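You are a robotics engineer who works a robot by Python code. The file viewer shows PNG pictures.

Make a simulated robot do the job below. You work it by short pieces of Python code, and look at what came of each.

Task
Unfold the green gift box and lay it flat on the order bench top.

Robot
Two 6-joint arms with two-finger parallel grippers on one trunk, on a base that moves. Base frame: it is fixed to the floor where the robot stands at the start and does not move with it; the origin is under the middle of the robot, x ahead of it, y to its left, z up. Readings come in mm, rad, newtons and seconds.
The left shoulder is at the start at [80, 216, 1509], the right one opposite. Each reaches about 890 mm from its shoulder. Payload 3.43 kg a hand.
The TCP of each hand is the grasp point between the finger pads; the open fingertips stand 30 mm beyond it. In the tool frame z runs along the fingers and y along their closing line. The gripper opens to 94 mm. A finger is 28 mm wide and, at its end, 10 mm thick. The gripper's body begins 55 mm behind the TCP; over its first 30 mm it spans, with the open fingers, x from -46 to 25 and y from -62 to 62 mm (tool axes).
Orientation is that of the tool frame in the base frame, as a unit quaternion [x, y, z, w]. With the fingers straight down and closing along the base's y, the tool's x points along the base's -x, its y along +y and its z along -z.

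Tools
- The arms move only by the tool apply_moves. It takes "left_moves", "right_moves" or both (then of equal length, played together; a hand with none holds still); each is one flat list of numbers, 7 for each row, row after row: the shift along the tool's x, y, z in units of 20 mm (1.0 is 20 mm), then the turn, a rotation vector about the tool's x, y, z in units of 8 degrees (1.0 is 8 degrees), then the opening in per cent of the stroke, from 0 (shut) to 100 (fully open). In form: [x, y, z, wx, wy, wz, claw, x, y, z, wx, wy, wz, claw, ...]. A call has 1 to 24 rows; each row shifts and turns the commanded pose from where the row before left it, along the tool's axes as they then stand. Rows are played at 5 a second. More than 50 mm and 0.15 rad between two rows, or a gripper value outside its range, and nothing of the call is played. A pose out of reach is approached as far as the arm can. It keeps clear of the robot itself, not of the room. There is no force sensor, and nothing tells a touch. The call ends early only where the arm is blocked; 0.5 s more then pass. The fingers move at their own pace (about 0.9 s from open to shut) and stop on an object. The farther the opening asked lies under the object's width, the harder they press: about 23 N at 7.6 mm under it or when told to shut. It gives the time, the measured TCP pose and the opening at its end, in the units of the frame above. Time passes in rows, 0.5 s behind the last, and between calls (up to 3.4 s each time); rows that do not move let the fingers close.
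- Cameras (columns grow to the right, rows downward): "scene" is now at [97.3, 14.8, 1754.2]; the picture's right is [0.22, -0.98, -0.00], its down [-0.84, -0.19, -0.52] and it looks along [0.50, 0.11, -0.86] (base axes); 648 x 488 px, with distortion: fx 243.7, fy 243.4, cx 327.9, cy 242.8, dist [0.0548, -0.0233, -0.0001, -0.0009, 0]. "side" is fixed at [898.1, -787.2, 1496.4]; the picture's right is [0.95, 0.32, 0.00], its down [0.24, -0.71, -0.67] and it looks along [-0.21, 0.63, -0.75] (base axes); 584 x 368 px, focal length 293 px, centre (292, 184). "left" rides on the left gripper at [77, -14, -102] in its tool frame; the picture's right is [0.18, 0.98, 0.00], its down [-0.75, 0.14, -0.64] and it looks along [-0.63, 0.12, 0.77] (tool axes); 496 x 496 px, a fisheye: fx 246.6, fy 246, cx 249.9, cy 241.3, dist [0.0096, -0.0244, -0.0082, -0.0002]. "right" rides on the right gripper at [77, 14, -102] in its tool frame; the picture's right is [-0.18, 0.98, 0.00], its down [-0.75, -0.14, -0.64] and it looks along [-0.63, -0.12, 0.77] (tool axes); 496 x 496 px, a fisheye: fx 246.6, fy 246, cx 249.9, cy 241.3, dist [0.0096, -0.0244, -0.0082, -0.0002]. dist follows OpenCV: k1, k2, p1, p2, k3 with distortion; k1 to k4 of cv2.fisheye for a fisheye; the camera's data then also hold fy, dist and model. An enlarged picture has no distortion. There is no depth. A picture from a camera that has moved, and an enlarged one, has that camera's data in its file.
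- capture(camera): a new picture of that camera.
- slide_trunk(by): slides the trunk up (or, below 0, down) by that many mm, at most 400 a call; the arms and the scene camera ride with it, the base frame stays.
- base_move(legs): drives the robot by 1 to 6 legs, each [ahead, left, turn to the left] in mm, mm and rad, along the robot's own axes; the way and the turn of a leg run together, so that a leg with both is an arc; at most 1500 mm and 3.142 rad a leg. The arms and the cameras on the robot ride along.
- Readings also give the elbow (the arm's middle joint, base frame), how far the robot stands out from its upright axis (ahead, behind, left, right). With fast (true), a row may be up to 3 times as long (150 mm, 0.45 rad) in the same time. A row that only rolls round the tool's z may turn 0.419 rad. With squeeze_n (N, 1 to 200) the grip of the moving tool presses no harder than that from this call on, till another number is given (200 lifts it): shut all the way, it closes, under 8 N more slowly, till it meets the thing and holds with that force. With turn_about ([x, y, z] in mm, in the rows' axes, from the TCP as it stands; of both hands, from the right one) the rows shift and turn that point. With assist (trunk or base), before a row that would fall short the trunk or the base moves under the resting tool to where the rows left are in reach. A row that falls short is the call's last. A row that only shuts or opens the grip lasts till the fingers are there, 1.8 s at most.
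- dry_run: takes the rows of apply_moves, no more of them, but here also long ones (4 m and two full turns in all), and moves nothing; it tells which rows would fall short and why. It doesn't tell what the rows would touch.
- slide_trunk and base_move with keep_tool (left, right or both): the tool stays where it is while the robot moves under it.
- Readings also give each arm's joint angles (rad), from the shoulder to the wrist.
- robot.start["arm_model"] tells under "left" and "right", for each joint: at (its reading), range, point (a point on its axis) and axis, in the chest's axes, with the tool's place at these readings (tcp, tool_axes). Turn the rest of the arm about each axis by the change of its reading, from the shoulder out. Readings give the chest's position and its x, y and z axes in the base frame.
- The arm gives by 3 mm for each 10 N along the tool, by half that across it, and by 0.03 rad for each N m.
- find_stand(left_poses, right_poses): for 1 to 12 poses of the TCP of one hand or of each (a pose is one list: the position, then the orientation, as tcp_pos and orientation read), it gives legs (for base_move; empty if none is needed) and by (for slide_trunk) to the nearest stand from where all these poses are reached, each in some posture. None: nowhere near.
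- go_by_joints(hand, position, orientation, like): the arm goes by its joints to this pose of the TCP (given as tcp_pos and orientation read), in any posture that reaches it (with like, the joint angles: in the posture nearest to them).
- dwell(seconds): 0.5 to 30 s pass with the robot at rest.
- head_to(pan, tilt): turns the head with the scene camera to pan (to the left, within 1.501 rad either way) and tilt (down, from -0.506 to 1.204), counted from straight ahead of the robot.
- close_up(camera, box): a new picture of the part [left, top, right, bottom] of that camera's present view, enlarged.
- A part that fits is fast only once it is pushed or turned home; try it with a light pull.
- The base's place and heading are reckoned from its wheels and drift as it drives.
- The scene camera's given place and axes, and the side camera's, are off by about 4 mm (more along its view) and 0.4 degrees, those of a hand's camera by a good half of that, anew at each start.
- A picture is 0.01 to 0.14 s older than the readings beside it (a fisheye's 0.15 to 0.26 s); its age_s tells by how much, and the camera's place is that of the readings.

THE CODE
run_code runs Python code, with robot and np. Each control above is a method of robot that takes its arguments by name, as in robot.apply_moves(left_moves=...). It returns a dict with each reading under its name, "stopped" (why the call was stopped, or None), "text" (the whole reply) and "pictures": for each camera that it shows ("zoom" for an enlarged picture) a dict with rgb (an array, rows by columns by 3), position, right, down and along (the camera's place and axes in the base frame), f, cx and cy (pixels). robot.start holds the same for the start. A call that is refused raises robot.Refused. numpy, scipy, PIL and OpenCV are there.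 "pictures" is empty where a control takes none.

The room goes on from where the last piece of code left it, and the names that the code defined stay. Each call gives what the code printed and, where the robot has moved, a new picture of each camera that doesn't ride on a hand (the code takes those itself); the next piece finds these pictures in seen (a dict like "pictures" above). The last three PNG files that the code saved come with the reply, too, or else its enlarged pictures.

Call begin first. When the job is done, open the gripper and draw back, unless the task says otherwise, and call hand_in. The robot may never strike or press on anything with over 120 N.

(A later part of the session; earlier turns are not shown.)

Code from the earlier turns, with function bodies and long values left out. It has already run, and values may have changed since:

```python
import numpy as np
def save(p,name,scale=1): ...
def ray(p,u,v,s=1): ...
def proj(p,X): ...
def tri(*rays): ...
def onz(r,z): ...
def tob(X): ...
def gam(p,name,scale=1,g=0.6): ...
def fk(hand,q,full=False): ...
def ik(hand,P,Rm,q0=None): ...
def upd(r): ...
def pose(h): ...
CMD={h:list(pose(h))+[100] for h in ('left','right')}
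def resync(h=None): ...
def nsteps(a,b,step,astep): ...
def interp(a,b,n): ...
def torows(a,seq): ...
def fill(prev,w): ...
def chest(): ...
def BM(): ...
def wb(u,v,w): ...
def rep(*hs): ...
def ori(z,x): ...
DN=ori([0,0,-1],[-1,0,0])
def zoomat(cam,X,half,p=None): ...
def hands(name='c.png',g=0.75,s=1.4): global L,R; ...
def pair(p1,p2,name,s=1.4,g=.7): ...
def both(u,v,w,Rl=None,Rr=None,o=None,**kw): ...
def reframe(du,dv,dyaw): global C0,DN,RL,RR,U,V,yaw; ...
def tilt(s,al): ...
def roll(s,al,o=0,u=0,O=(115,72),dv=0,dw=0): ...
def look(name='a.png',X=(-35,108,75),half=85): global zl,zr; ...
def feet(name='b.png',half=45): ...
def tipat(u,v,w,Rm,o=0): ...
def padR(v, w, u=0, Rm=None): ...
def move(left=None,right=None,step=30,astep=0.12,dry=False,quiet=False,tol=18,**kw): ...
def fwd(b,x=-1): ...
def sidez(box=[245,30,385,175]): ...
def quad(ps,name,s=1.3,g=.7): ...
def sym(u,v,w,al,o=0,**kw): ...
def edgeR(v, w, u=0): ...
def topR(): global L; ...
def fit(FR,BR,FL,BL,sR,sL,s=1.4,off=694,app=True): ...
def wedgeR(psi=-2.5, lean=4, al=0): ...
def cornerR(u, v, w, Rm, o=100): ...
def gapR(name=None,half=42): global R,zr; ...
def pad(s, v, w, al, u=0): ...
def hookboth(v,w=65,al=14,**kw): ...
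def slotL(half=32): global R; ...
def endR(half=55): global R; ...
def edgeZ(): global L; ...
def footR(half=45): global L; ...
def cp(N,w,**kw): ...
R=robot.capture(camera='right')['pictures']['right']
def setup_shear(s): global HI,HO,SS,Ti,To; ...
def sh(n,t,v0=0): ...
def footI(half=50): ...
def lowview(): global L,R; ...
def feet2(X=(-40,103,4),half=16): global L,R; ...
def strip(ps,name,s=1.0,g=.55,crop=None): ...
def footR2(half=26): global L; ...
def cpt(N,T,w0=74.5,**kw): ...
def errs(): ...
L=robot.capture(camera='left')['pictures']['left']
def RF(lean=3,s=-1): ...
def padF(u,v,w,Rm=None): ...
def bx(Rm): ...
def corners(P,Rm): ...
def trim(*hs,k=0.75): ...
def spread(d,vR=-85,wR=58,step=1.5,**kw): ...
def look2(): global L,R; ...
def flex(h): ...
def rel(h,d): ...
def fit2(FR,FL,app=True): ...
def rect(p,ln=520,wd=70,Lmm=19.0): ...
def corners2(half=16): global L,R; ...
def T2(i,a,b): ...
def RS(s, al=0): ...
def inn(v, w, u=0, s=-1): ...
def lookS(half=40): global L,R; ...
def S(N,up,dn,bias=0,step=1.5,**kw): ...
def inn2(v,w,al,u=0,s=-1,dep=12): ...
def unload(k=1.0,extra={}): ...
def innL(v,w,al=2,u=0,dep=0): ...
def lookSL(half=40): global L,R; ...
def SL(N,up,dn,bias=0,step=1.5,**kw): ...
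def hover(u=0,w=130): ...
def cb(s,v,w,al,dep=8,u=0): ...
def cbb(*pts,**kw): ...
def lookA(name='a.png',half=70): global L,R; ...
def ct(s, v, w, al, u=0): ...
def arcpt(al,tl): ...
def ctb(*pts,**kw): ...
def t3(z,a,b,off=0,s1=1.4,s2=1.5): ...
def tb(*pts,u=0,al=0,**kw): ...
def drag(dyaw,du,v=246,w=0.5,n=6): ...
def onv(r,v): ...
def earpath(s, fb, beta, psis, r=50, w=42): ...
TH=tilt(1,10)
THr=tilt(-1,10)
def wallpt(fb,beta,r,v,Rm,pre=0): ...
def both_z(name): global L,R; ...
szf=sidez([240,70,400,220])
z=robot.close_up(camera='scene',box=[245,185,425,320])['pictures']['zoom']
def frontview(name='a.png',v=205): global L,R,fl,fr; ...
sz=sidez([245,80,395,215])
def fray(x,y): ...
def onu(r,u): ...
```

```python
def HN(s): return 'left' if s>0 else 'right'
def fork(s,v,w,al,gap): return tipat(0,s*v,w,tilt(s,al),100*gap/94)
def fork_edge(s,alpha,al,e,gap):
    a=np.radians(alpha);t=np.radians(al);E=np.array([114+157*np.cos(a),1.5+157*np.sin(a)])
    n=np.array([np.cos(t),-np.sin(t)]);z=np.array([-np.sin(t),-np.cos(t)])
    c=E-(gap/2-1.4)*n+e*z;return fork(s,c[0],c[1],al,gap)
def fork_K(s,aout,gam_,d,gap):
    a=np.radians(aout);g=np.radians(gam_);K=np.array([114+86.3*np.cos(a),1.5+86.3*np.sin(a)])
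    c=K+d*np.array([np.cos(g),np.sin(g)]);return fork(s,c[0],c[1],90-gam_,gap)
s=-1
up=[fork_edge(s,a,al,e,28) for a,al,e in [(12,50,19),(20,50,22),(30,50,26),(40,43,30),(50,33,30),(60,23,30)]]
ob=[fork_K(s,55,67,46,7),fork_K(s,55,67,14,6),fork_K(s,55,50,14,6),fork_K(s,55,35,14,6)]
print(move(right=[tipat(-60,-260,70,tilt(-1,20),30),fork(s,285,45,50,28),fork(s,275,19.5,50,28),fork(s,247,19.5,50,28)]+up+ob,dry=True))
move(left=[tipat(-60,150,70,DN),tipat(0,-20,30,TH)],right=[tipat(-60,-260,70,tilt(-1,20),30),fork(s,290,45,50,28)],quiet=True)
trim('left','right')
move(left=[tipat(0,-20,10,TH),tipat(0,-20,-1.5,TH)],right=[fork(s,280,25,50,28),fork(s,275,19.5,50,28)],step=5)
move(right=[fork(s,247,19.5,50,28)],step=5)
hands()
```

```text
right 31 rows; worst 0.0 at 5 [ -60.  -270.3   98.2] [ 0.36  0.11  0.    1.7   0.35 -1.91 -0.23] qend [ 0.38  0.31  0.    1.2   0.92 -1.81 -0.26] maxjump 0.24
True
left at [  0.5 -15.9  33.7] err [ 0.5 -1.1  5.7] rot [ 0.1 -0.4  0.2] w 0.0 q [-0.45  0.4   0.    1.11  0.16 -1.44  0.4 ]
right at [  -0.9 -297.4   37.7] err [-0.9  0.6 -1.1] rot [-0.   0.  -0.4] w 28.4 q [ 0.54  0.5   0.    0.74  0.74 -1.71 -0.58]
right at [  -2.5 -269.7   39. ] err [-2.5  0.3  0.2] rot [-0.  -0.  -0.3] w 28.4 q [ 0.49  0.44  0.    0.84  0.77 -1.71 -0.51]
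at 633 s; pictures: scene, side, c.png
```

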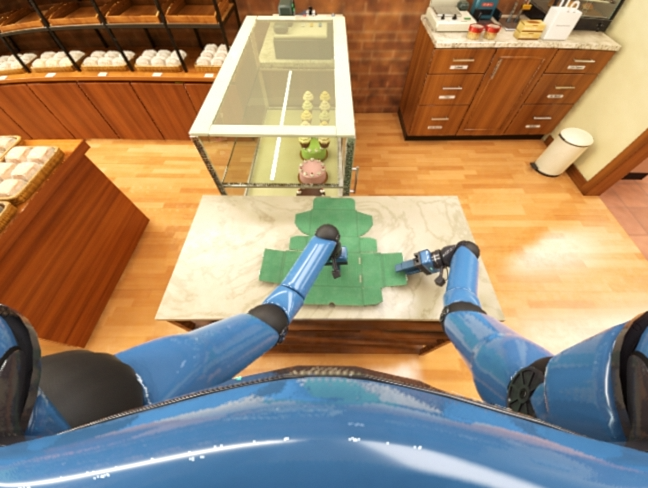

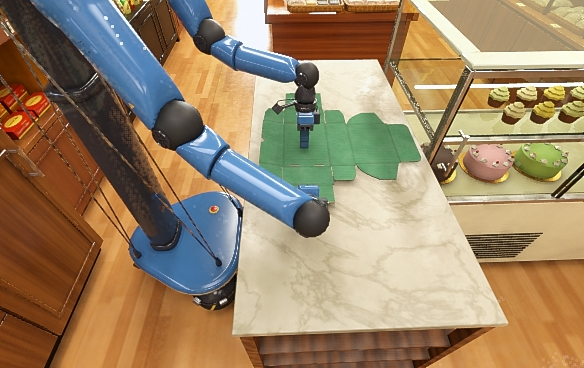

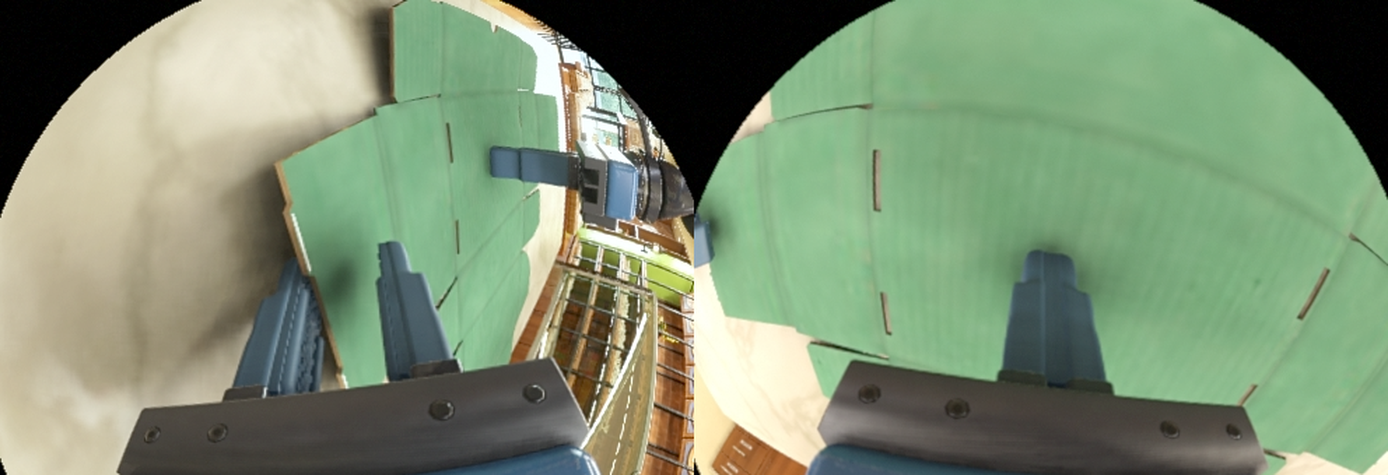

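```python
move(right=up,step=7,astep=0.06)
hands('a.png')
move(right=[fork_K(s,55,66,46,9)],step=4)
move(right=[fork_K(s,55,66,16,7)],step=5)
hands()
z=robot.close_up(camera='scene',box=[330,205,450,305])['pictures']['zoom'];gam(z,'b.png',1.3,.8)
```

```text
right at [  -0.3 -179.5  142.5] err [-0.3  1.4  0.1] rot [ 0.2 -0.4 -0.6] w 28.5 q [ 0.14  0.24  0.    1.65  0.43 -1.9   0.04]
right at [   0.6 -193.6  142.1] err [0.6 0.8 0.5] rot [ 0.1 -0.1 -0.4] w 8.9 q [ 0.18  0.25  0.    1.63  0.44 -1.91  0.01]
right at [   0.9 -184.5  114.8] err [ 0.9 -2.3  0.6] rot [-1.4 -0.3  0. ] w 14.1 q [ 0.15  0.24  0.    1.57  0.41 -1.83 -0.01]
at 641 s; pictures: scene, side, a.png, c.png, b.png
```

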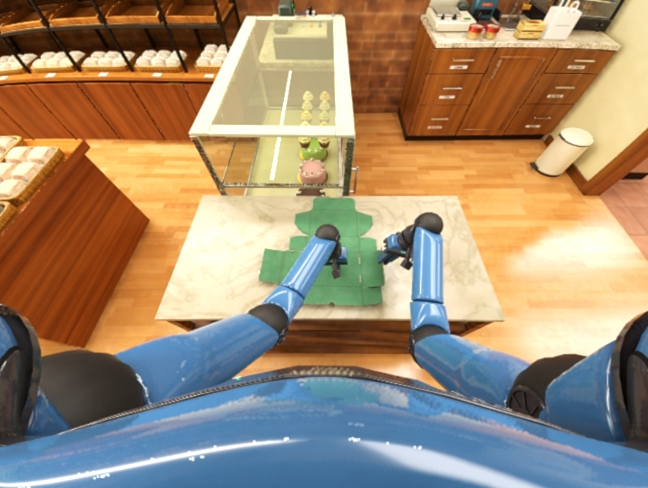

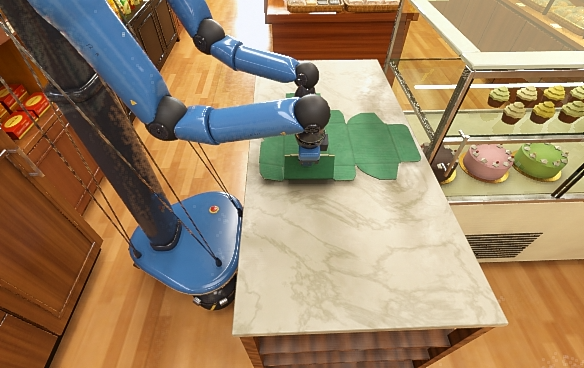

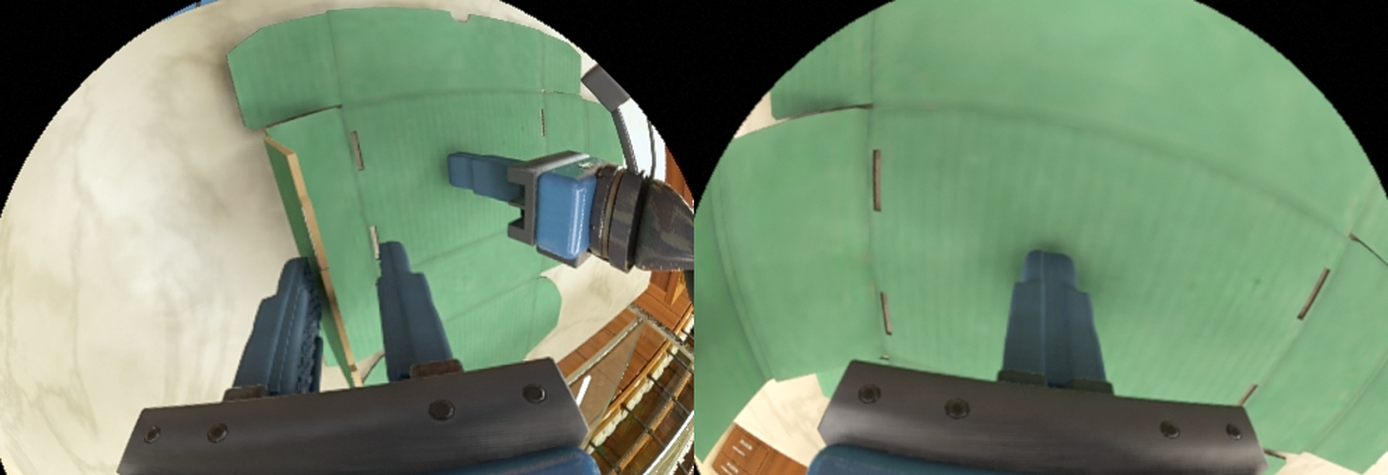

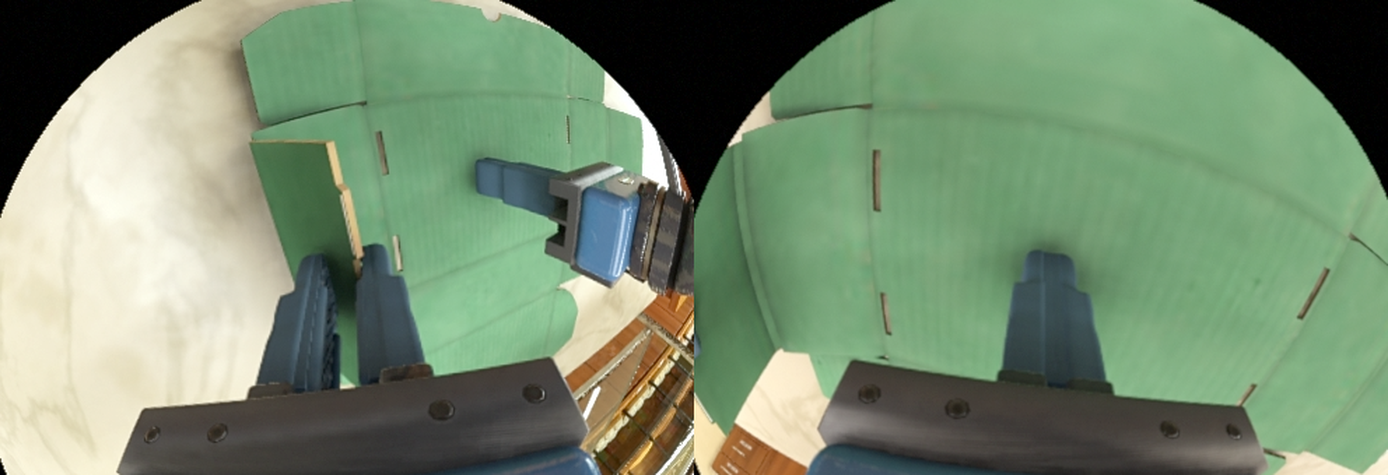

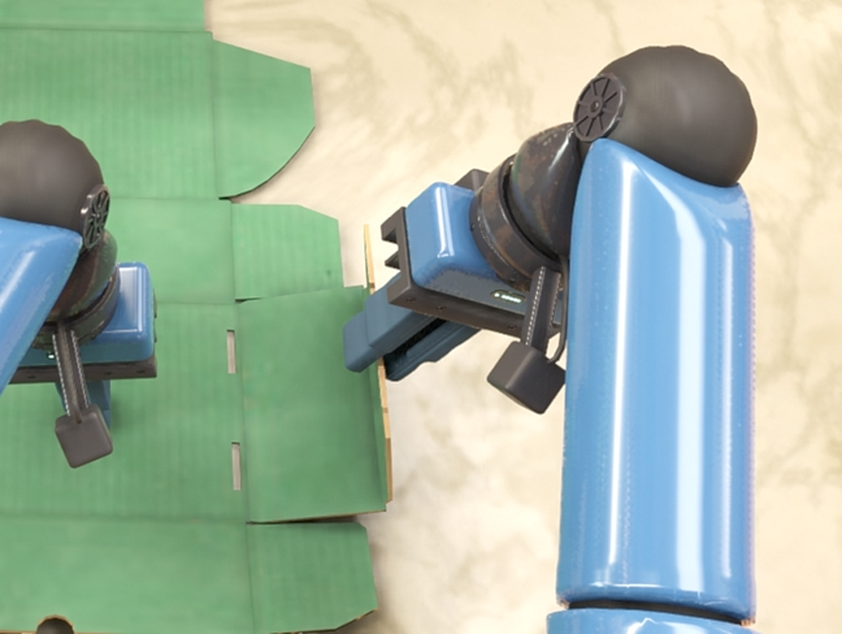

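```python
P,Rm,o=CMD['right']
move(right=[(P,Rm,42)],quiet=True);upd(robot.dwell(seconds=0.7))
move(right=[(P+BM()@np.array([0,-8,10.]),Rm,42)],step=5)
R=robot.capture(camera='right')['pictures']['right']
zq=zoomat('right',wb(-70,-175,50),85,R);gam(zq,'a.png',1.5,.7)
hands()
```

```text
right at [   0.4 -189.4  124. ] err [ 0.4  0.8 -0.2] rot [-0.3 -0.1 -0.4] w 39.0 q [ 0.17  0.24  0.    1.6   0.43 -1.86 -0.01]
at 643 s; pictures: scene, side, a.png, c.png
```

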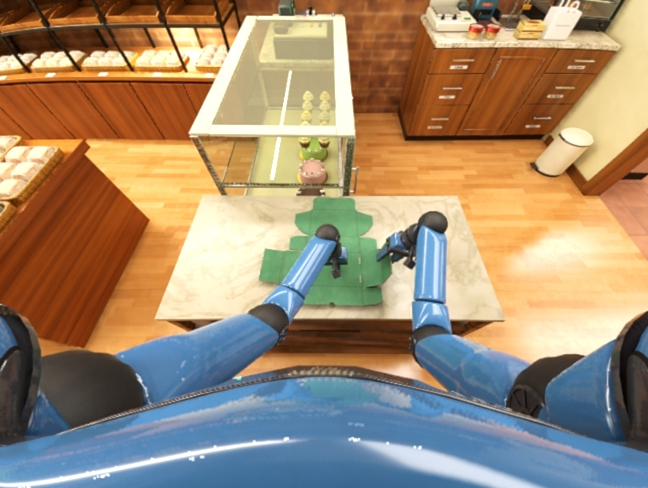

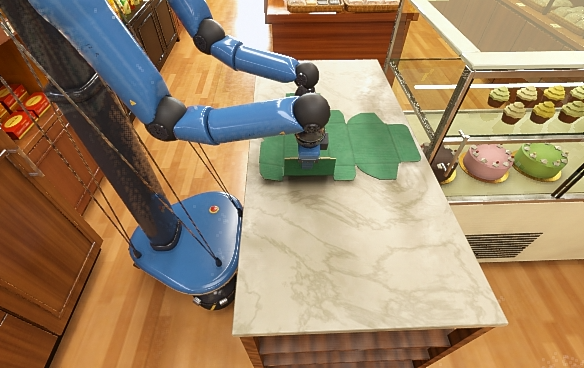

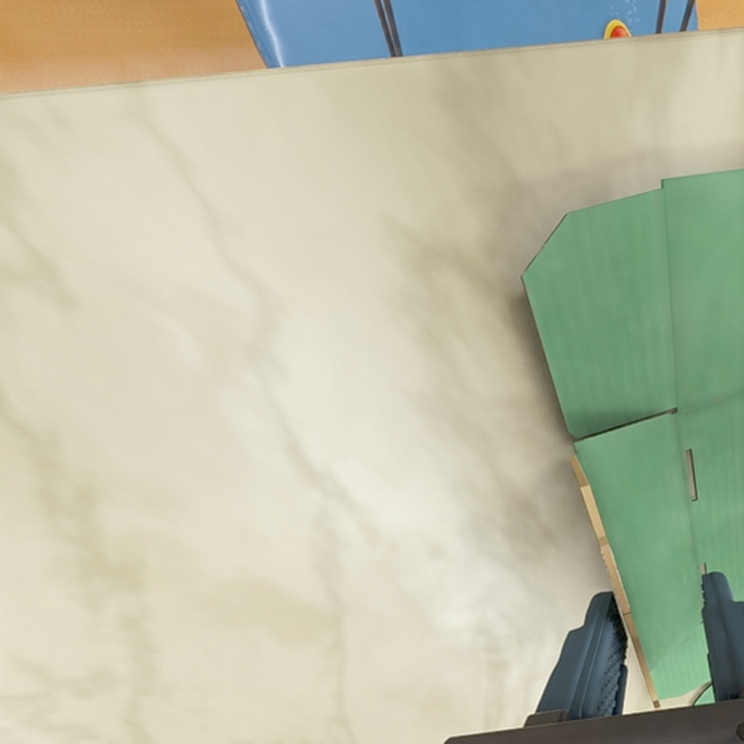

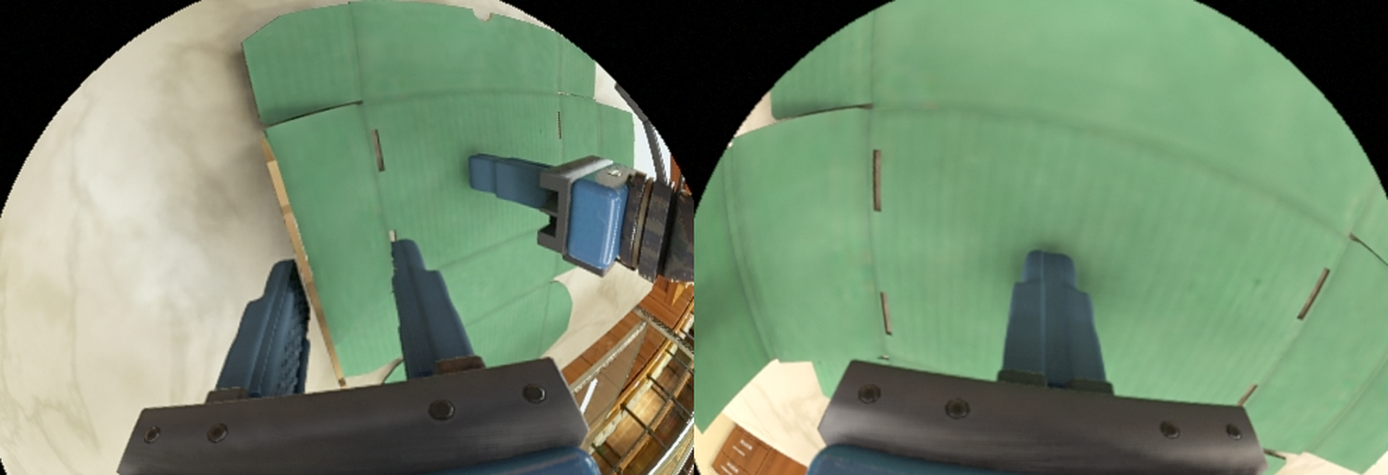

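```python
def v2(r):
    o,d=r;o2=BM().T@(o-wb(0,0,0));d2=BM().T@d;return np.array([abs(o2[1]),o2[2]]),np.array([d2[1]*np.sign(o2[1]),d2[2]])/np.hypot(d2[1],d2[2])
def circ(o,d,c,r):
    b=d@(o-c);q=b*b-((o-c)@(o-c)-r*r);return o+d*(-b-np.sqrt(q))
o,d=v2(ray(zq,576,455,1.5));K=circ(o,d,np.array([114,1.5]),85.5);print(o,d,K,np.degrees(np.arctan2(K[1]-1.5,K[0]-114)),np.degrees(np.arctan2(-d[1],-d[0])))
a0=np.degrees(np.arctan2(K[1]-1.5,K[0]-114));g0=np.degrees(np.arctan2(-d[1],-d[0]))
move(right=[fork_K(s,a0,g0,48,39)],step=4,astep=0.05)
move(right=[fork_K(s,a0,g0,48,0)],squeeze_n=6);upd(robot.dwell(seconds=1));rep('right')
hands('a.png')
move(right=[fork_K(s,a0+0.35*(55-a0),g0+0.35*(55-g0),48.5,0),fork_K(s,a0+0.7*(55-a0),g0+0.7*(55-g0),50,0),fork_K(s,55,55,53,0)],step=3,astep=0.04)
hands()
z=robot.close_up(camera='scene',box=[330,205,450,305])['pictures']['zoom'];gam(z,'b.png',1.3,.8)
```

```text
[216.23063066 223.9       ] [-0.16735709 -0.98589635] [186.24112502  47.23259074] 32.33605185398395 80.36580974928873
right at [  -0.3 -199.9  124.9] err [-0.3  0.1  0.3] rot [ 0.1 -0.3 -0.5] w 39.0 q [ 0.08  0.24  0.    1.64  0.18 -1.88  0.01]
right at [  -0.7 -200.3  124.9] err [-0.7 -0.3  0.3] rot [-0.1 -0.1 -0. ] w 2.1 q [ 0.08  0.24  0.    1.64  0.17 -1.88  0.01]
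right at [   0.4 -200.   124.2] err [ 0.4 -0.  -0.4] rot [ 0.   0.1 -0.2] w 2.8 q [ 0.08  0.24  0.    1.64  0.18 -1.88  0.01]
right at [  -0.4 -210.4  139.3] err [-0.4  0.7 -0.9] rot [-0.5  0.  -0.3] w 2.9 q [ 0.29  0.27  0.    1.54  0.62 -1.91 -0.07]
at 652 s; pictures: scene, side, a.png, c.png, b.png
```

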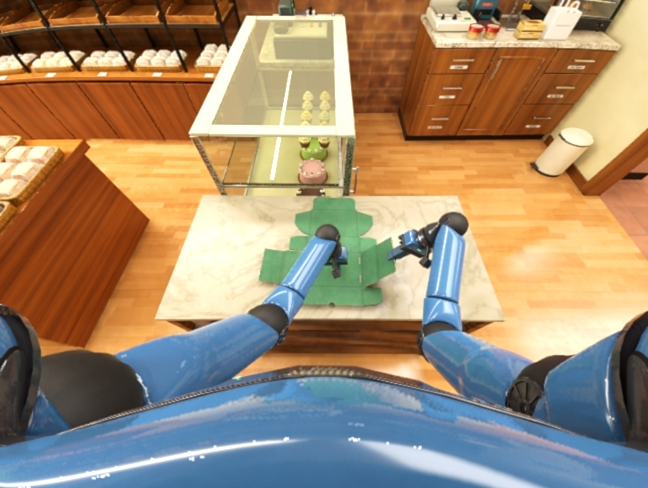

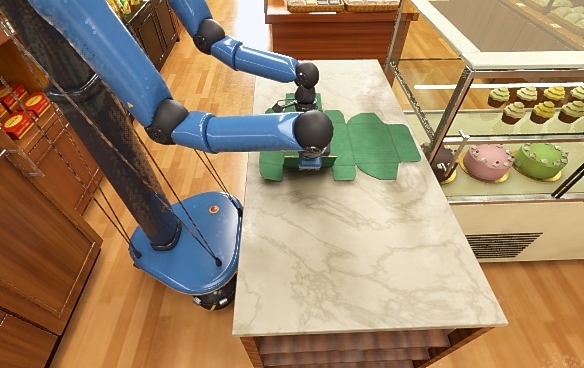

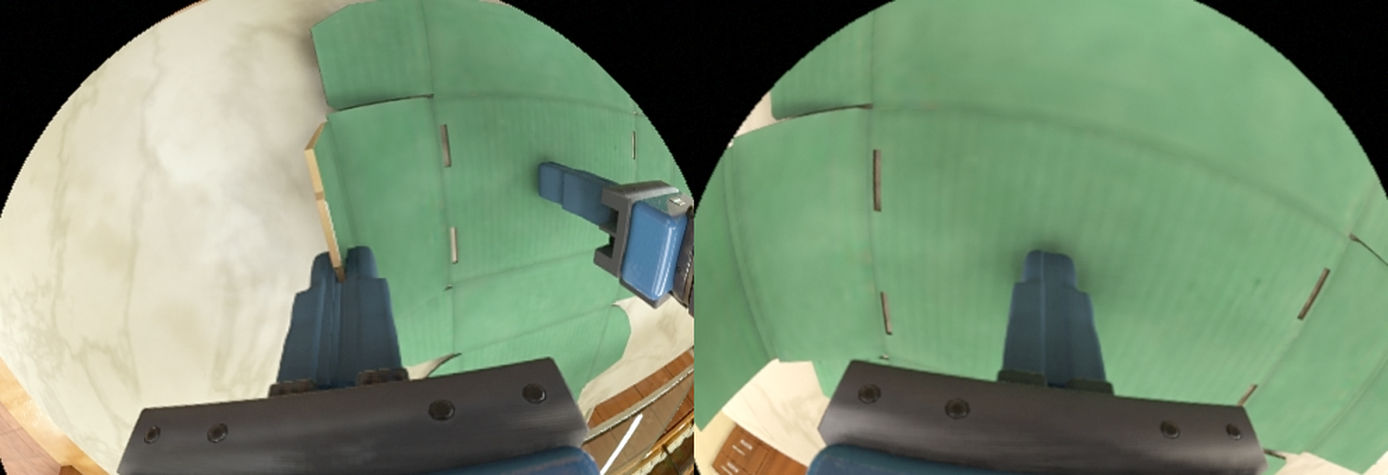

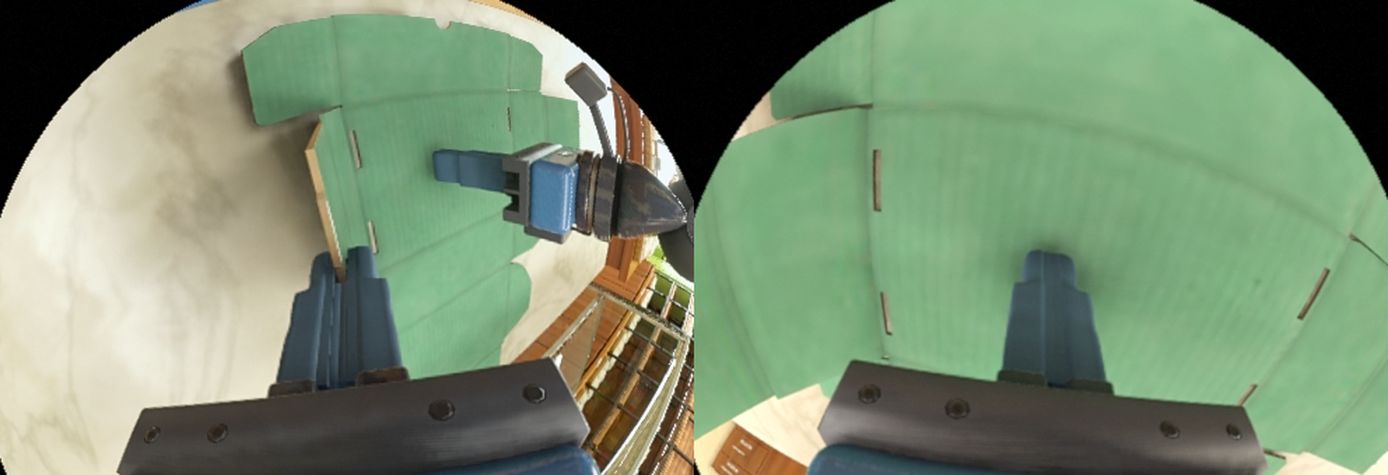

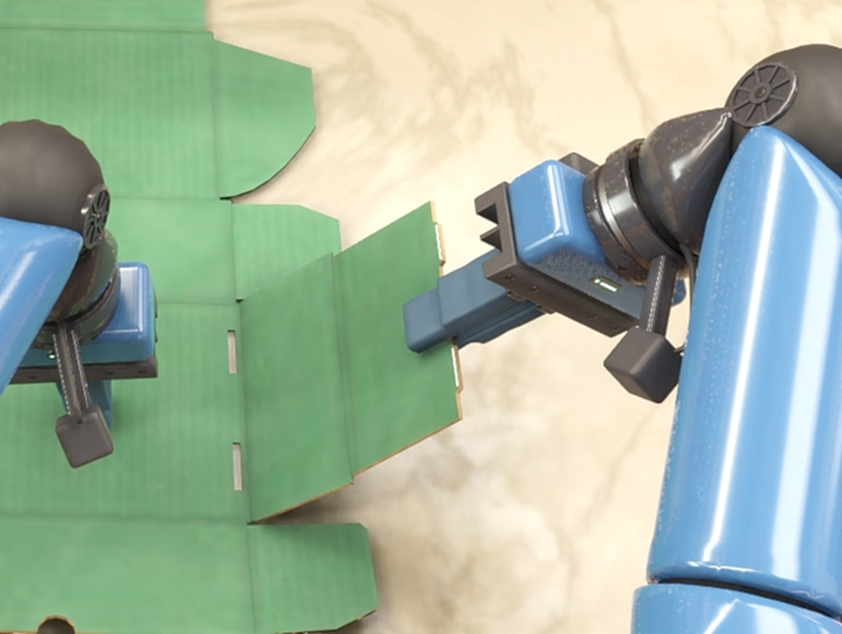

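```python
def prof(s,name):
    p=robot.capture(camera=HN(s))['pictures'][HN(s)]
    z=zoomat(HN(s),wb(-45,s*160,70),55,p);gam(z,name,1.6,.65);return z
zq=prof(s,'a.png')
for X in [(-74.5,-114,1.5),(-74.5,-114-78*np.cos(np.radians(55)),1.5+78*np.sin(np.radians(55))),(-68.5,-114-161*np.cos(np.radians(55)),1.5+161*np.sin(np.radians(55)))]: print(proj(zq,wb(*X))*1.6)
move(right=[fork_K(s,55,55,55,0)],step=2)
move(right=[fork_K(s,55,39,56,0)],step=2,astep=0.03,squeeze_n=10)
zq2=prof(s,'b.png')
z=robot.close_up(camera='scene',box=[330,205,450,305])['pictures']['zoom'];gam(z,'c.png',1.3,.8)
```

```text
[[378.04847979 187.10388434]]
[[344.9112081 199.2939263]]
[[282.70870255 329.25752313]]
right at [  -0.7 -210.3  139.8] err [-0.7  2.  -2. ] rot [-0.2 -0.  -0.1] w 2.9 q [ 0.29  0.27  0.    1.54  0.63 -1.91 -0.07]
right at [   1.6 -229.1  124.5] err [ 1.6  1.3 -1.8] rot [-0.7 -0.1 -0.2] w 2.8 q [ 0.41  0.32  0.    1.3   0.86 -1.89 -0.21]
at 655 s; pictures: scene, side, a.png, b.png, c.png
```

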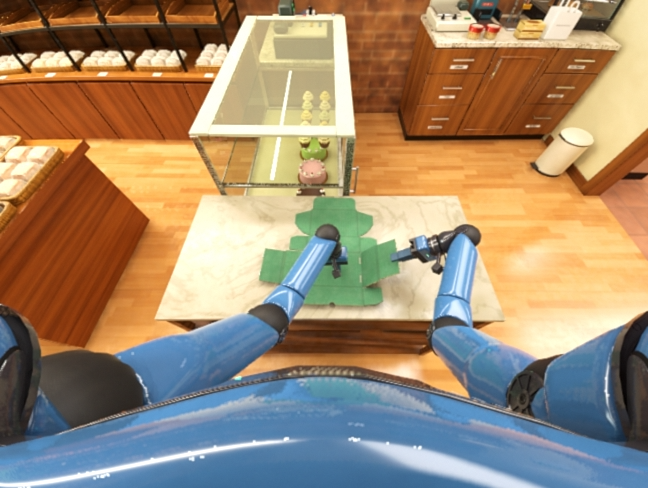

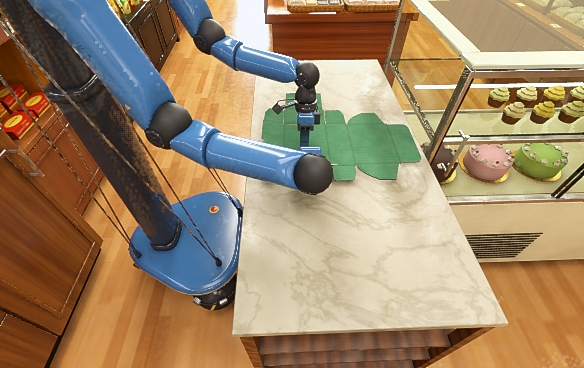

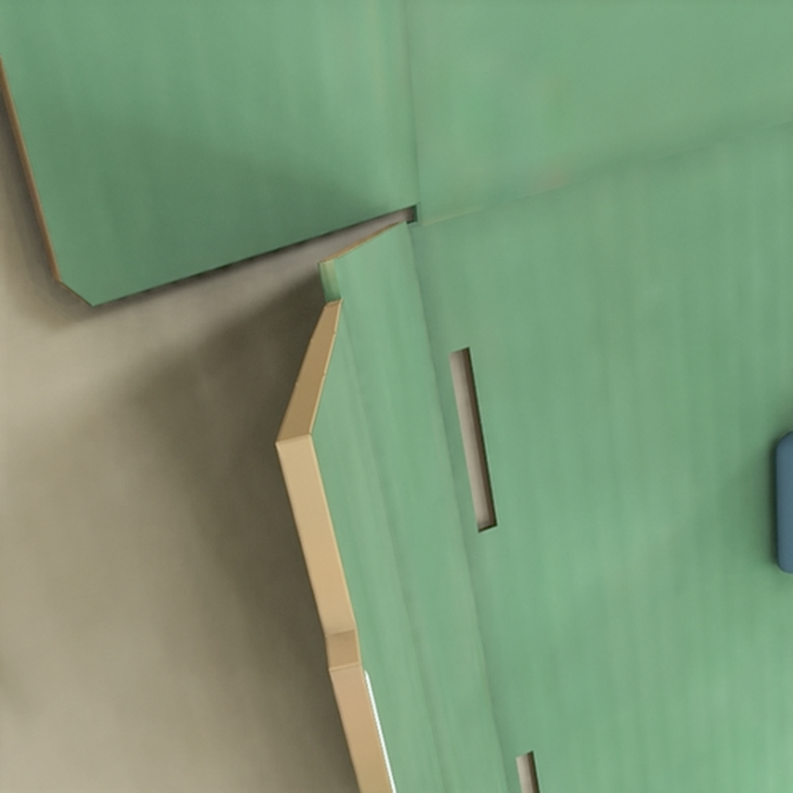

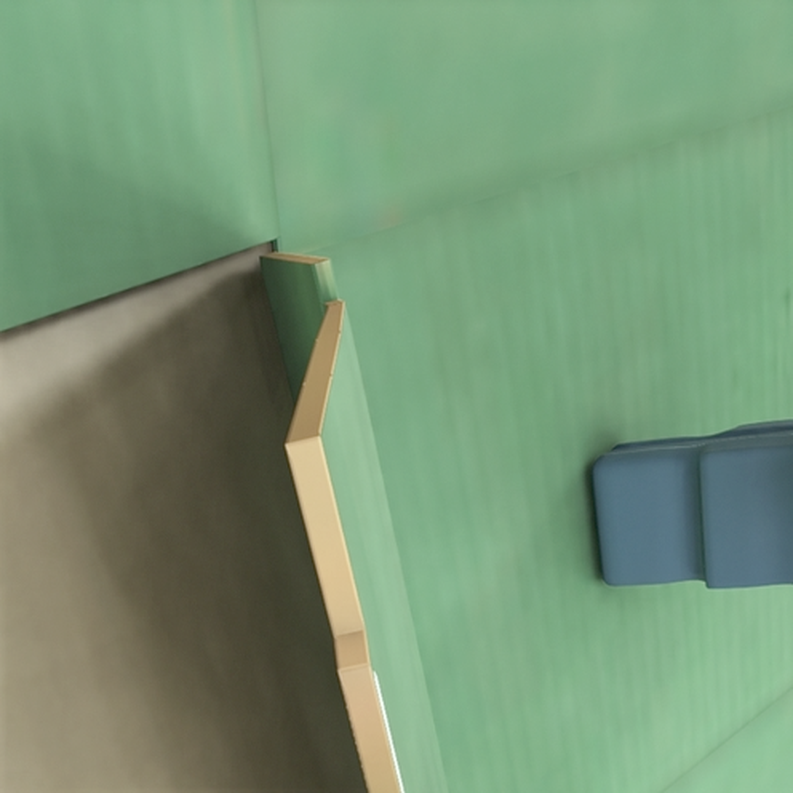

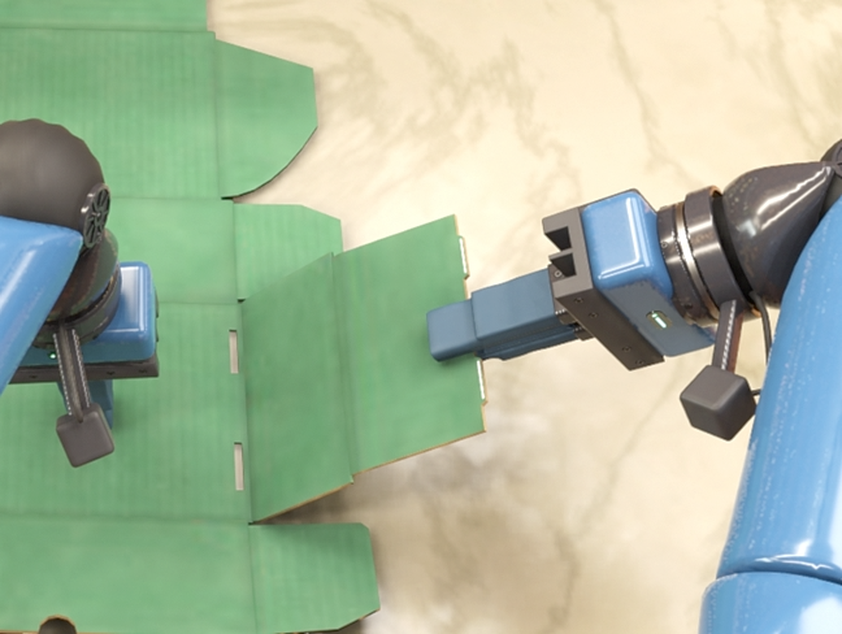

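```python
def angles(z,pH,pO,pF,sc=1.6):
    o,dH=v2(ray(z,*pH,sc));H=o+dH*(1.5-o[1])/dH[1]
    o,dO=v2(ray(z,*pO,sc));O=circ(o,dO,H,78)
    o,dF=v2(ray(z,*pF,sc));Fp=circ(o,dF,O,83)
    a=np.degrees(np.arctan2(*(O-H)[::-1]));g=np.degrees(np.arctan2(*(Fp-O)[::-1]))
    print('H',H.round(1),'O',O.round(1),'F',Fp.round(1),'outer',a.round(1),'inner',g.round(1),'fold',(g-a).round(1))
angles(zq,(402,225),(328,262),(295,438))
angles(zq2,(267,255),(320,260),(304,440))
```

```text
H [110.5   1.5] O [160.6  61.3] F [206.1 130.7] outer 50.0 inner 56.8 fold 6.8
H [113.6   1.5] O [161.6  62.9] F [223.  118.8] outer 51.9 inner 42.3 fold -9.6
at 655 s; pictures: none, as the robot has not moved
```

```python
move(right=[fork_K(s,55,32,56.3,0)],step=2,astep=0.03)
zq3=prof(s,'a.png');upd(robot.dwell(seconds=5))
move(right=[fork_K(s,55,47,55.5,0)],step=3,astep=0.04,quiet=True)
move(right=[fork_K(s,48,40,55.5,0),fork_K(s,41,33,55.5,0)],step=4,astep=0.04)
move(right=[fork_K(s,41,33,55.5,45)],squeeze_n=22);upd(robot.dwell(seconds=0.8))
move(right=[fork_K(s,41,33,100,45)],step=6)
zq4=prof(s,'b.png')
z=robot.close_up(camera='scene',box=[330,205,450,305])['pictures']['zoom'];gam(z,'c.png',1.3,.8)
```

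```text
right at [   0.9 -236.3  116.9] err [ 0.9  0.4 -1. ] rot [-0.7 -0.3 -0.3] w 2.8 q [ 0.46  0.35  0.    1.16  0.94 -1.88 -0.28]
right at [   0.7 -249.4  103.7] err [ 0.7  1.4 -1. ] rot [-0.1 -0.1 -0.3] w 2.4 q [ 0.48  0.38  0.    1.08  0.92 -1.87 -0.35]
right at [   0.7 -251.6  105.2] err [ 0.7 -0.7  0.5] rot [-0.3 -0.2 -0.3] w 45.4 q [ 0.48  0.39  0.    1.08  0.91 -1.87 -0.34]
right at [-2.000e-01 -2.896e+02  1.285e+02] err [-0.2 -1.4 -0.4] rot [-0.3 -0.2 -0.3] w 45.4 q [ 0.55  0.43  0.    1.09  0.91 -1.96 -0.34]
at 670 s; pictures: scene, side, a.png, b.png, c.png
```

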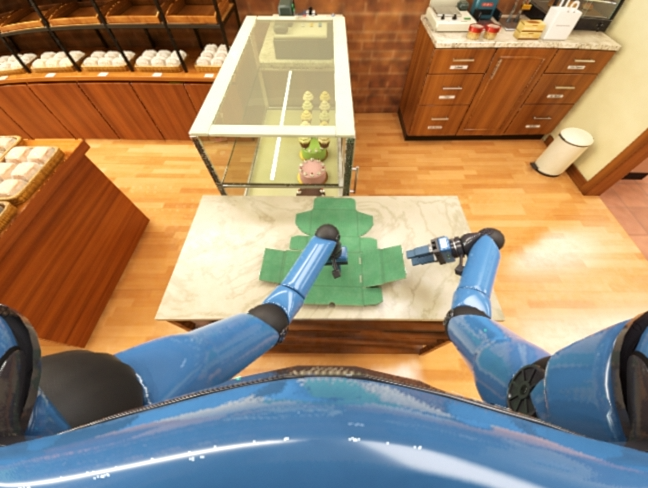

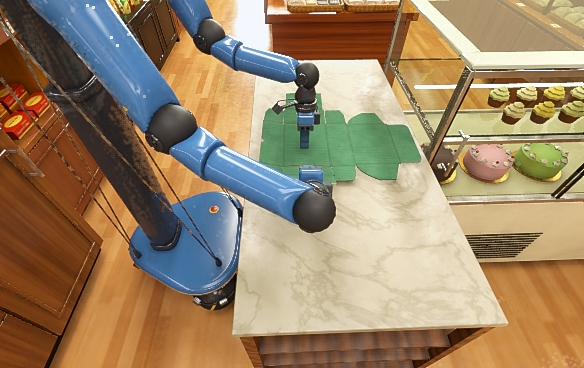

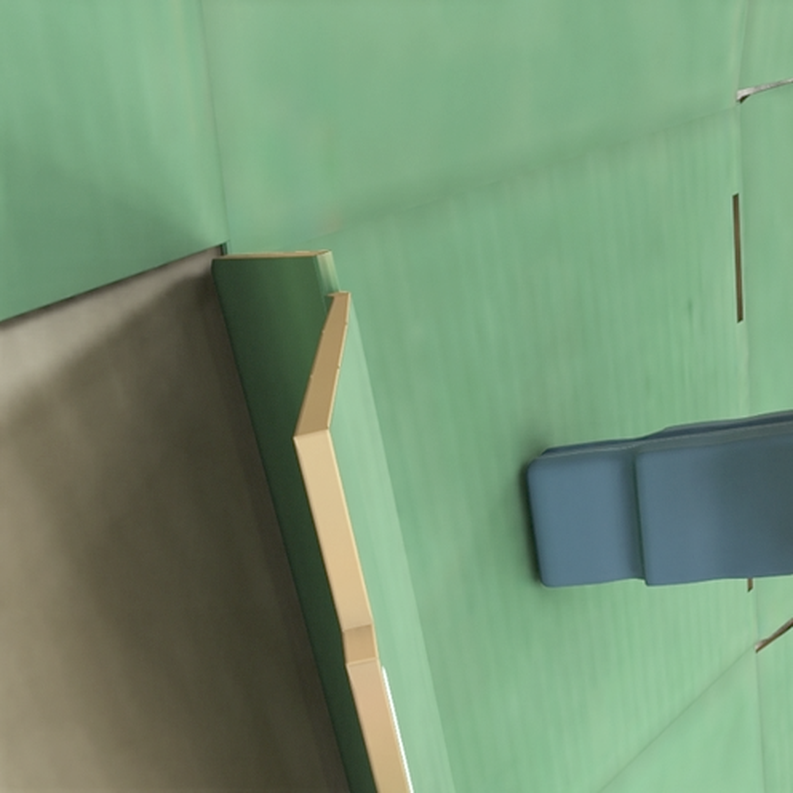

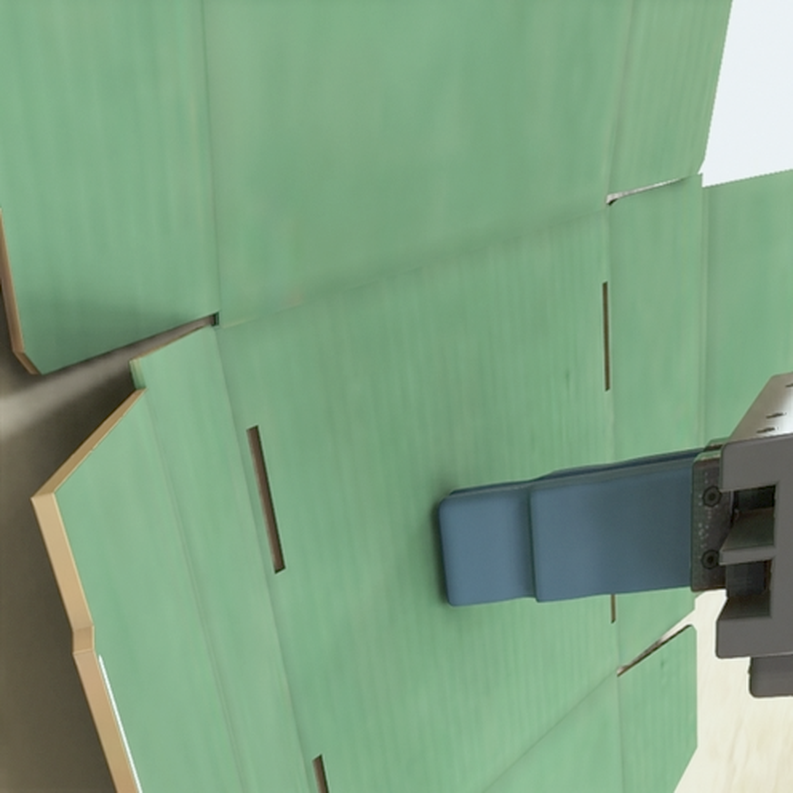

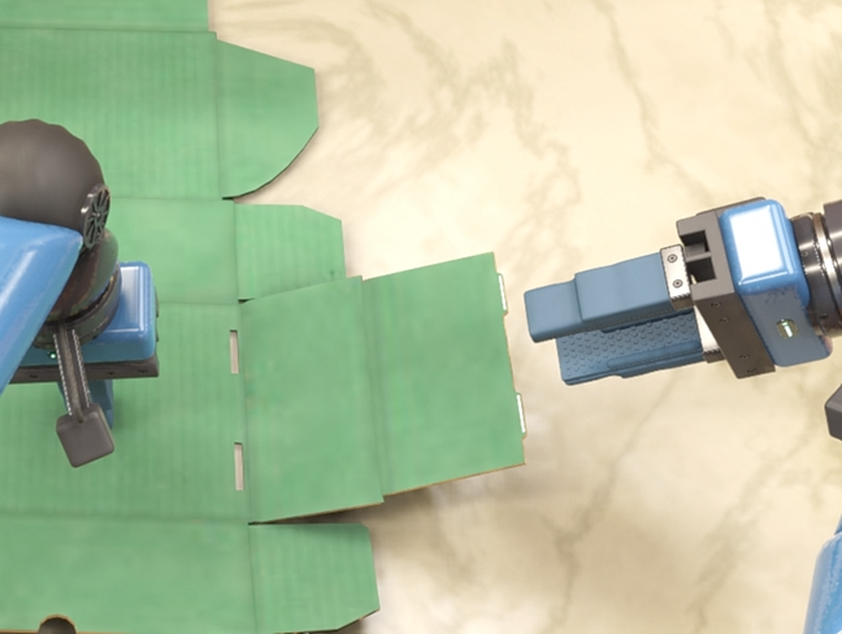

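```python
angles(zq3,(217,257),(323,254),(312,433));angles(zq4,(212,327),(136,360),(43,496))
move(right=[tipat(0,-270,115,tilt(-1,35)),tipat(0,-185,75,tilt(-1,10))],quiet=True);trim('right')
move(right=[tipat(0,-180,40,DN),tipat(0,-186,15,DN),tipat(0,-187,-1,DN)],step=5)
upd(robot.dwell(seconds=25))
move(right=[tipat(0,-187,50,DN)],step=5)
move(right=[(wb(-105,-205,72),fwd(35),100)],quiet=True)
R=robot.capture(camera='right')['pictures']['right'];fr=zoomat('right',wb(-72,-200,10),125,R)
gam({'rgb':fr['rgb'][::-1,::-1]},'a.png',1.5,.75)
sz=sidez([245,80,395,215]);gam(sz,'b.png',2.0,.8)
```

```text
H [112.9   1.5] O [160.8  63. ] F [228.1 111.6] outer 52.1 inner 35.8 fold -16.3
H [113.2   1.5] O [182.3  37.6] F [253.5  80.3] outer 27.6 inner 30.9 fold 3.4
right at [  -0.8 -187.5   33.2] err [-0.8 -0.5  4.2] rot [-0.2 -0.4 -0.4] w 0.5 q [-0.03  0.23  0.    1.38 -0.   -1.6   0.07]
right at [  -0.5 -187.4   77.6] err [-0.5 -0.4 -2.4] rot [-0.1 -0.5 -0.4] w 0.5 q [-0.03  0.22  0.    1.53 -0.   -1.74  0.07]
at 705 s; pictures: scene, side, a.png, b.png
```

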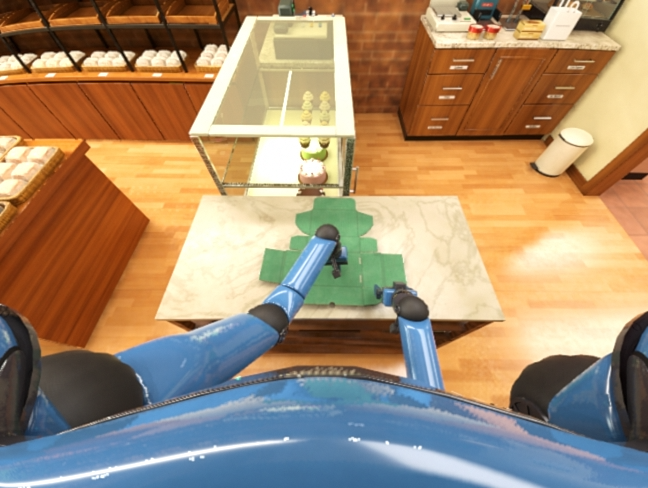

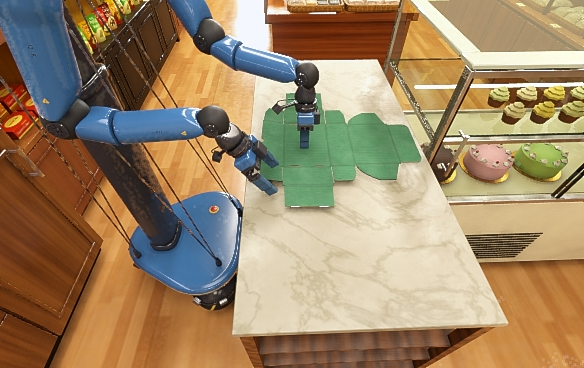

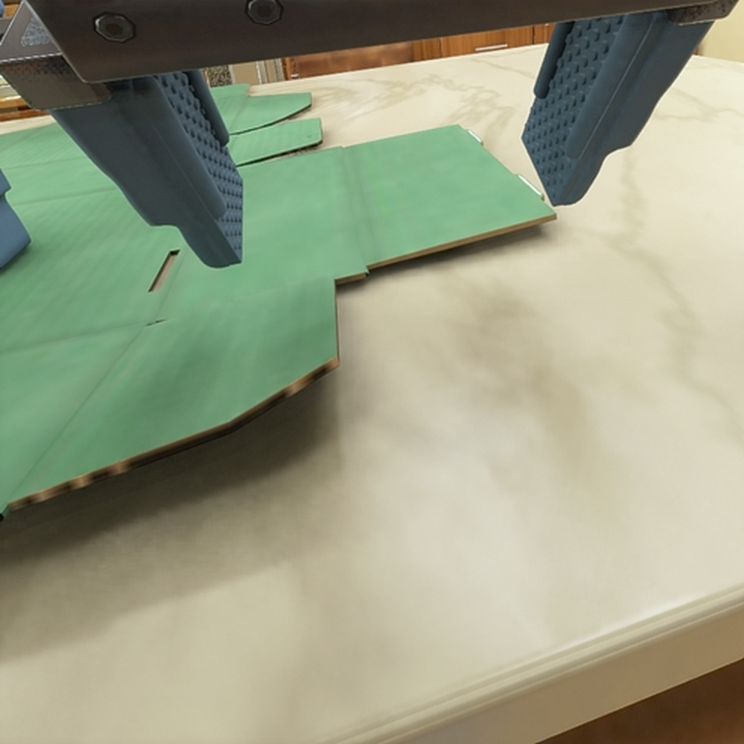

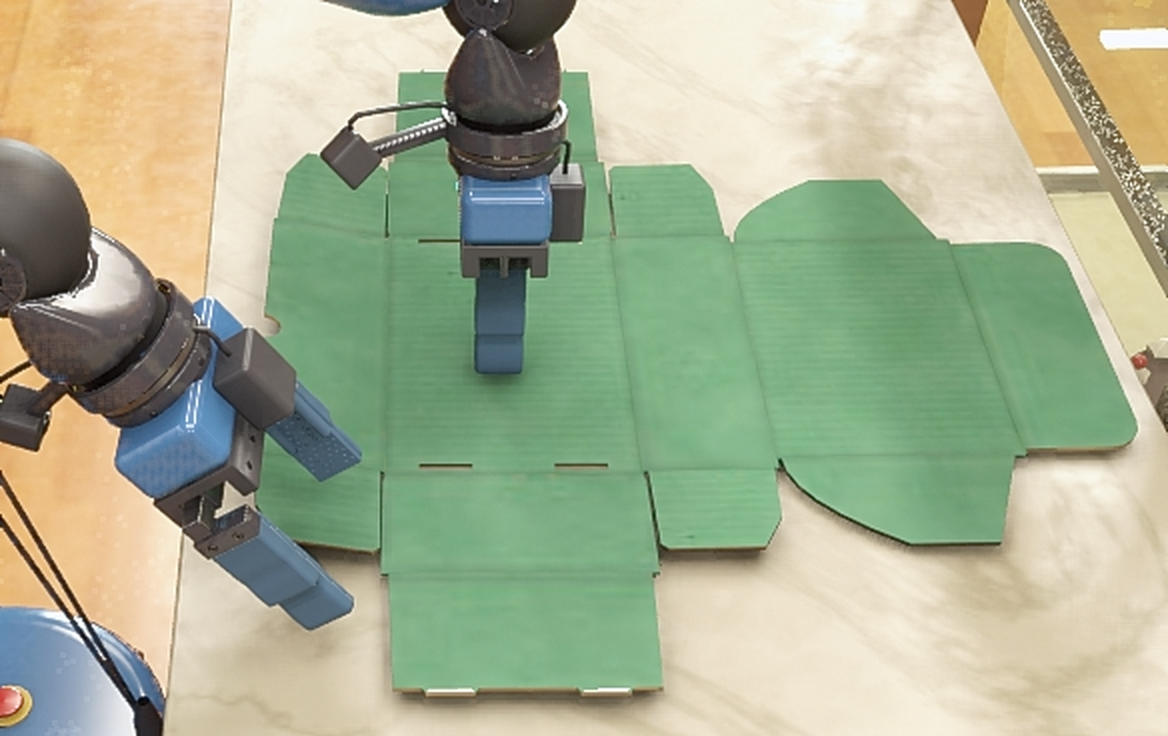

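```python
print(onu(ray(fr,744-556,744-214,1.5),-68.5+3),onu(ray(fr,744-366,744-272,1.5),-74.5+3),onu(ray(fr,744-150,744-323,1.5),-75.5+3))
s=1
move(left=[tipat(0,-20,20,TH)],step=5,quiet=True);trim('left','right')
up=[fork_edge(s,a,al,e,28) for a,al,e in [(12,50,19),(20,50,22),(30,46,25),(40,36,25),(48,27,25)]]
ob=[fork_K(s,40,63,48,0),fork_K(s,55,55,53,0),fork_K(s,55,30,56,0),fork_K(s,48,40,55.5,0),fork_K(s,41,33,55.5,0),fork_K(s,41,33,95,45)]
ok=move(left=[tipat(0,200,70,tilt(1,25),30),fork(s,290,45,50,28),fork(s,275,19.5,50,28),fork(s,247,19.5,50,28)]+up+ob,dry=True);print(ok)
```

```text
[ -65.5 -273.3   15.2] [ -71.5 -193.1    9.1] [ -72.5 -114.4    5.8]
left 34 rows; worst 0.0 at 24 [  0.  217.8 133.9] [ 0.26  0.32  0.    1.4   0.72 -1.88 -0.12] qend [ 0.46  0.46  0.    1.03  0.91 -1.93 -0.35] maxjump 0.27
True
at 707 s; pictures: scene, side
```

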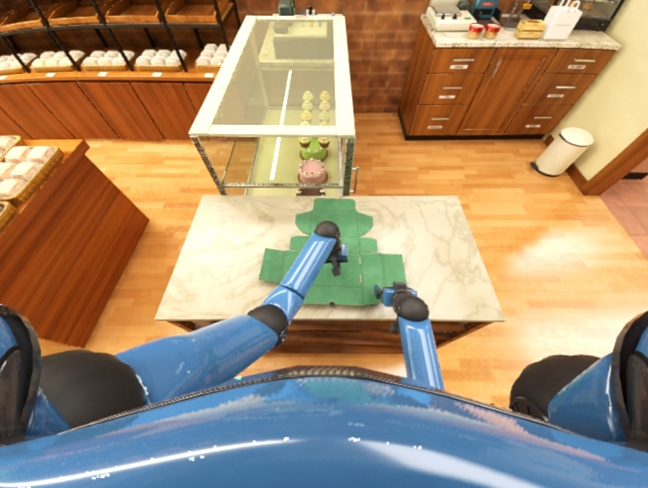

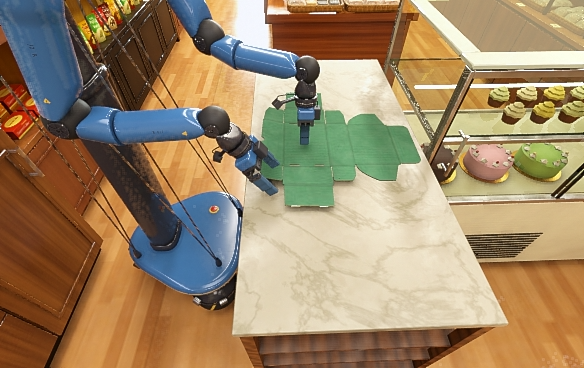

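```python
move(left=[tipat(0,200,70,tilt(1,25),30),fork(s,292,45,50,28)],right=[tipat(-50,-130,70,DN),tipat(0,20,30,THr)],quiet=True)
trim('left','right')
move(right=[tipat(0,20,10,THr),tipat(0,20,-1.5,THr)],left=[fork(s,282,25,50,28),fork(s,277,19.5,50,28)],step=5)
move(left=[fork(s,248,19.5,50,28)],step=5)
hands('a.png')
move(left=up,step=7,astep=0.06)
zq=prof(s,'b.png');hands()
```

```text
left at [ -0.3 299.   39.5] err [-0.3 -1.   0.7] rot [0.  0.1 0. ] w 28.1 q [ 0.46  0.58  0.    0.61  0.75 -1.66 -0.6 ]
right at [ 0.6 14.7 34. ] err [ 0.6 -0.1  6. ] rot [-0.  -0.1 -0.6] w 0.0 q [-0.38  0.35  0.    1.19  0.16 -1.47  0.42]
left at [ -0.6 269.9  38.9] err [-0.6 -1.1  0.1] rot [0.  0.1 0.1] w 28.1 q [ 0.4   0.5   0.    0.74  0.77 -1.67 -0.53]
left at [ -1.6 209.4 128.9] err [-1.6 -0.7  0.6] rot [ 0.  -0.1  0. ] w 27.8 q [ 0.15  0.29  0.    1.52  0.48 -1.87 -0.06]
at 719 s; pictures: scene, side, a.png, b.png, c.png
```

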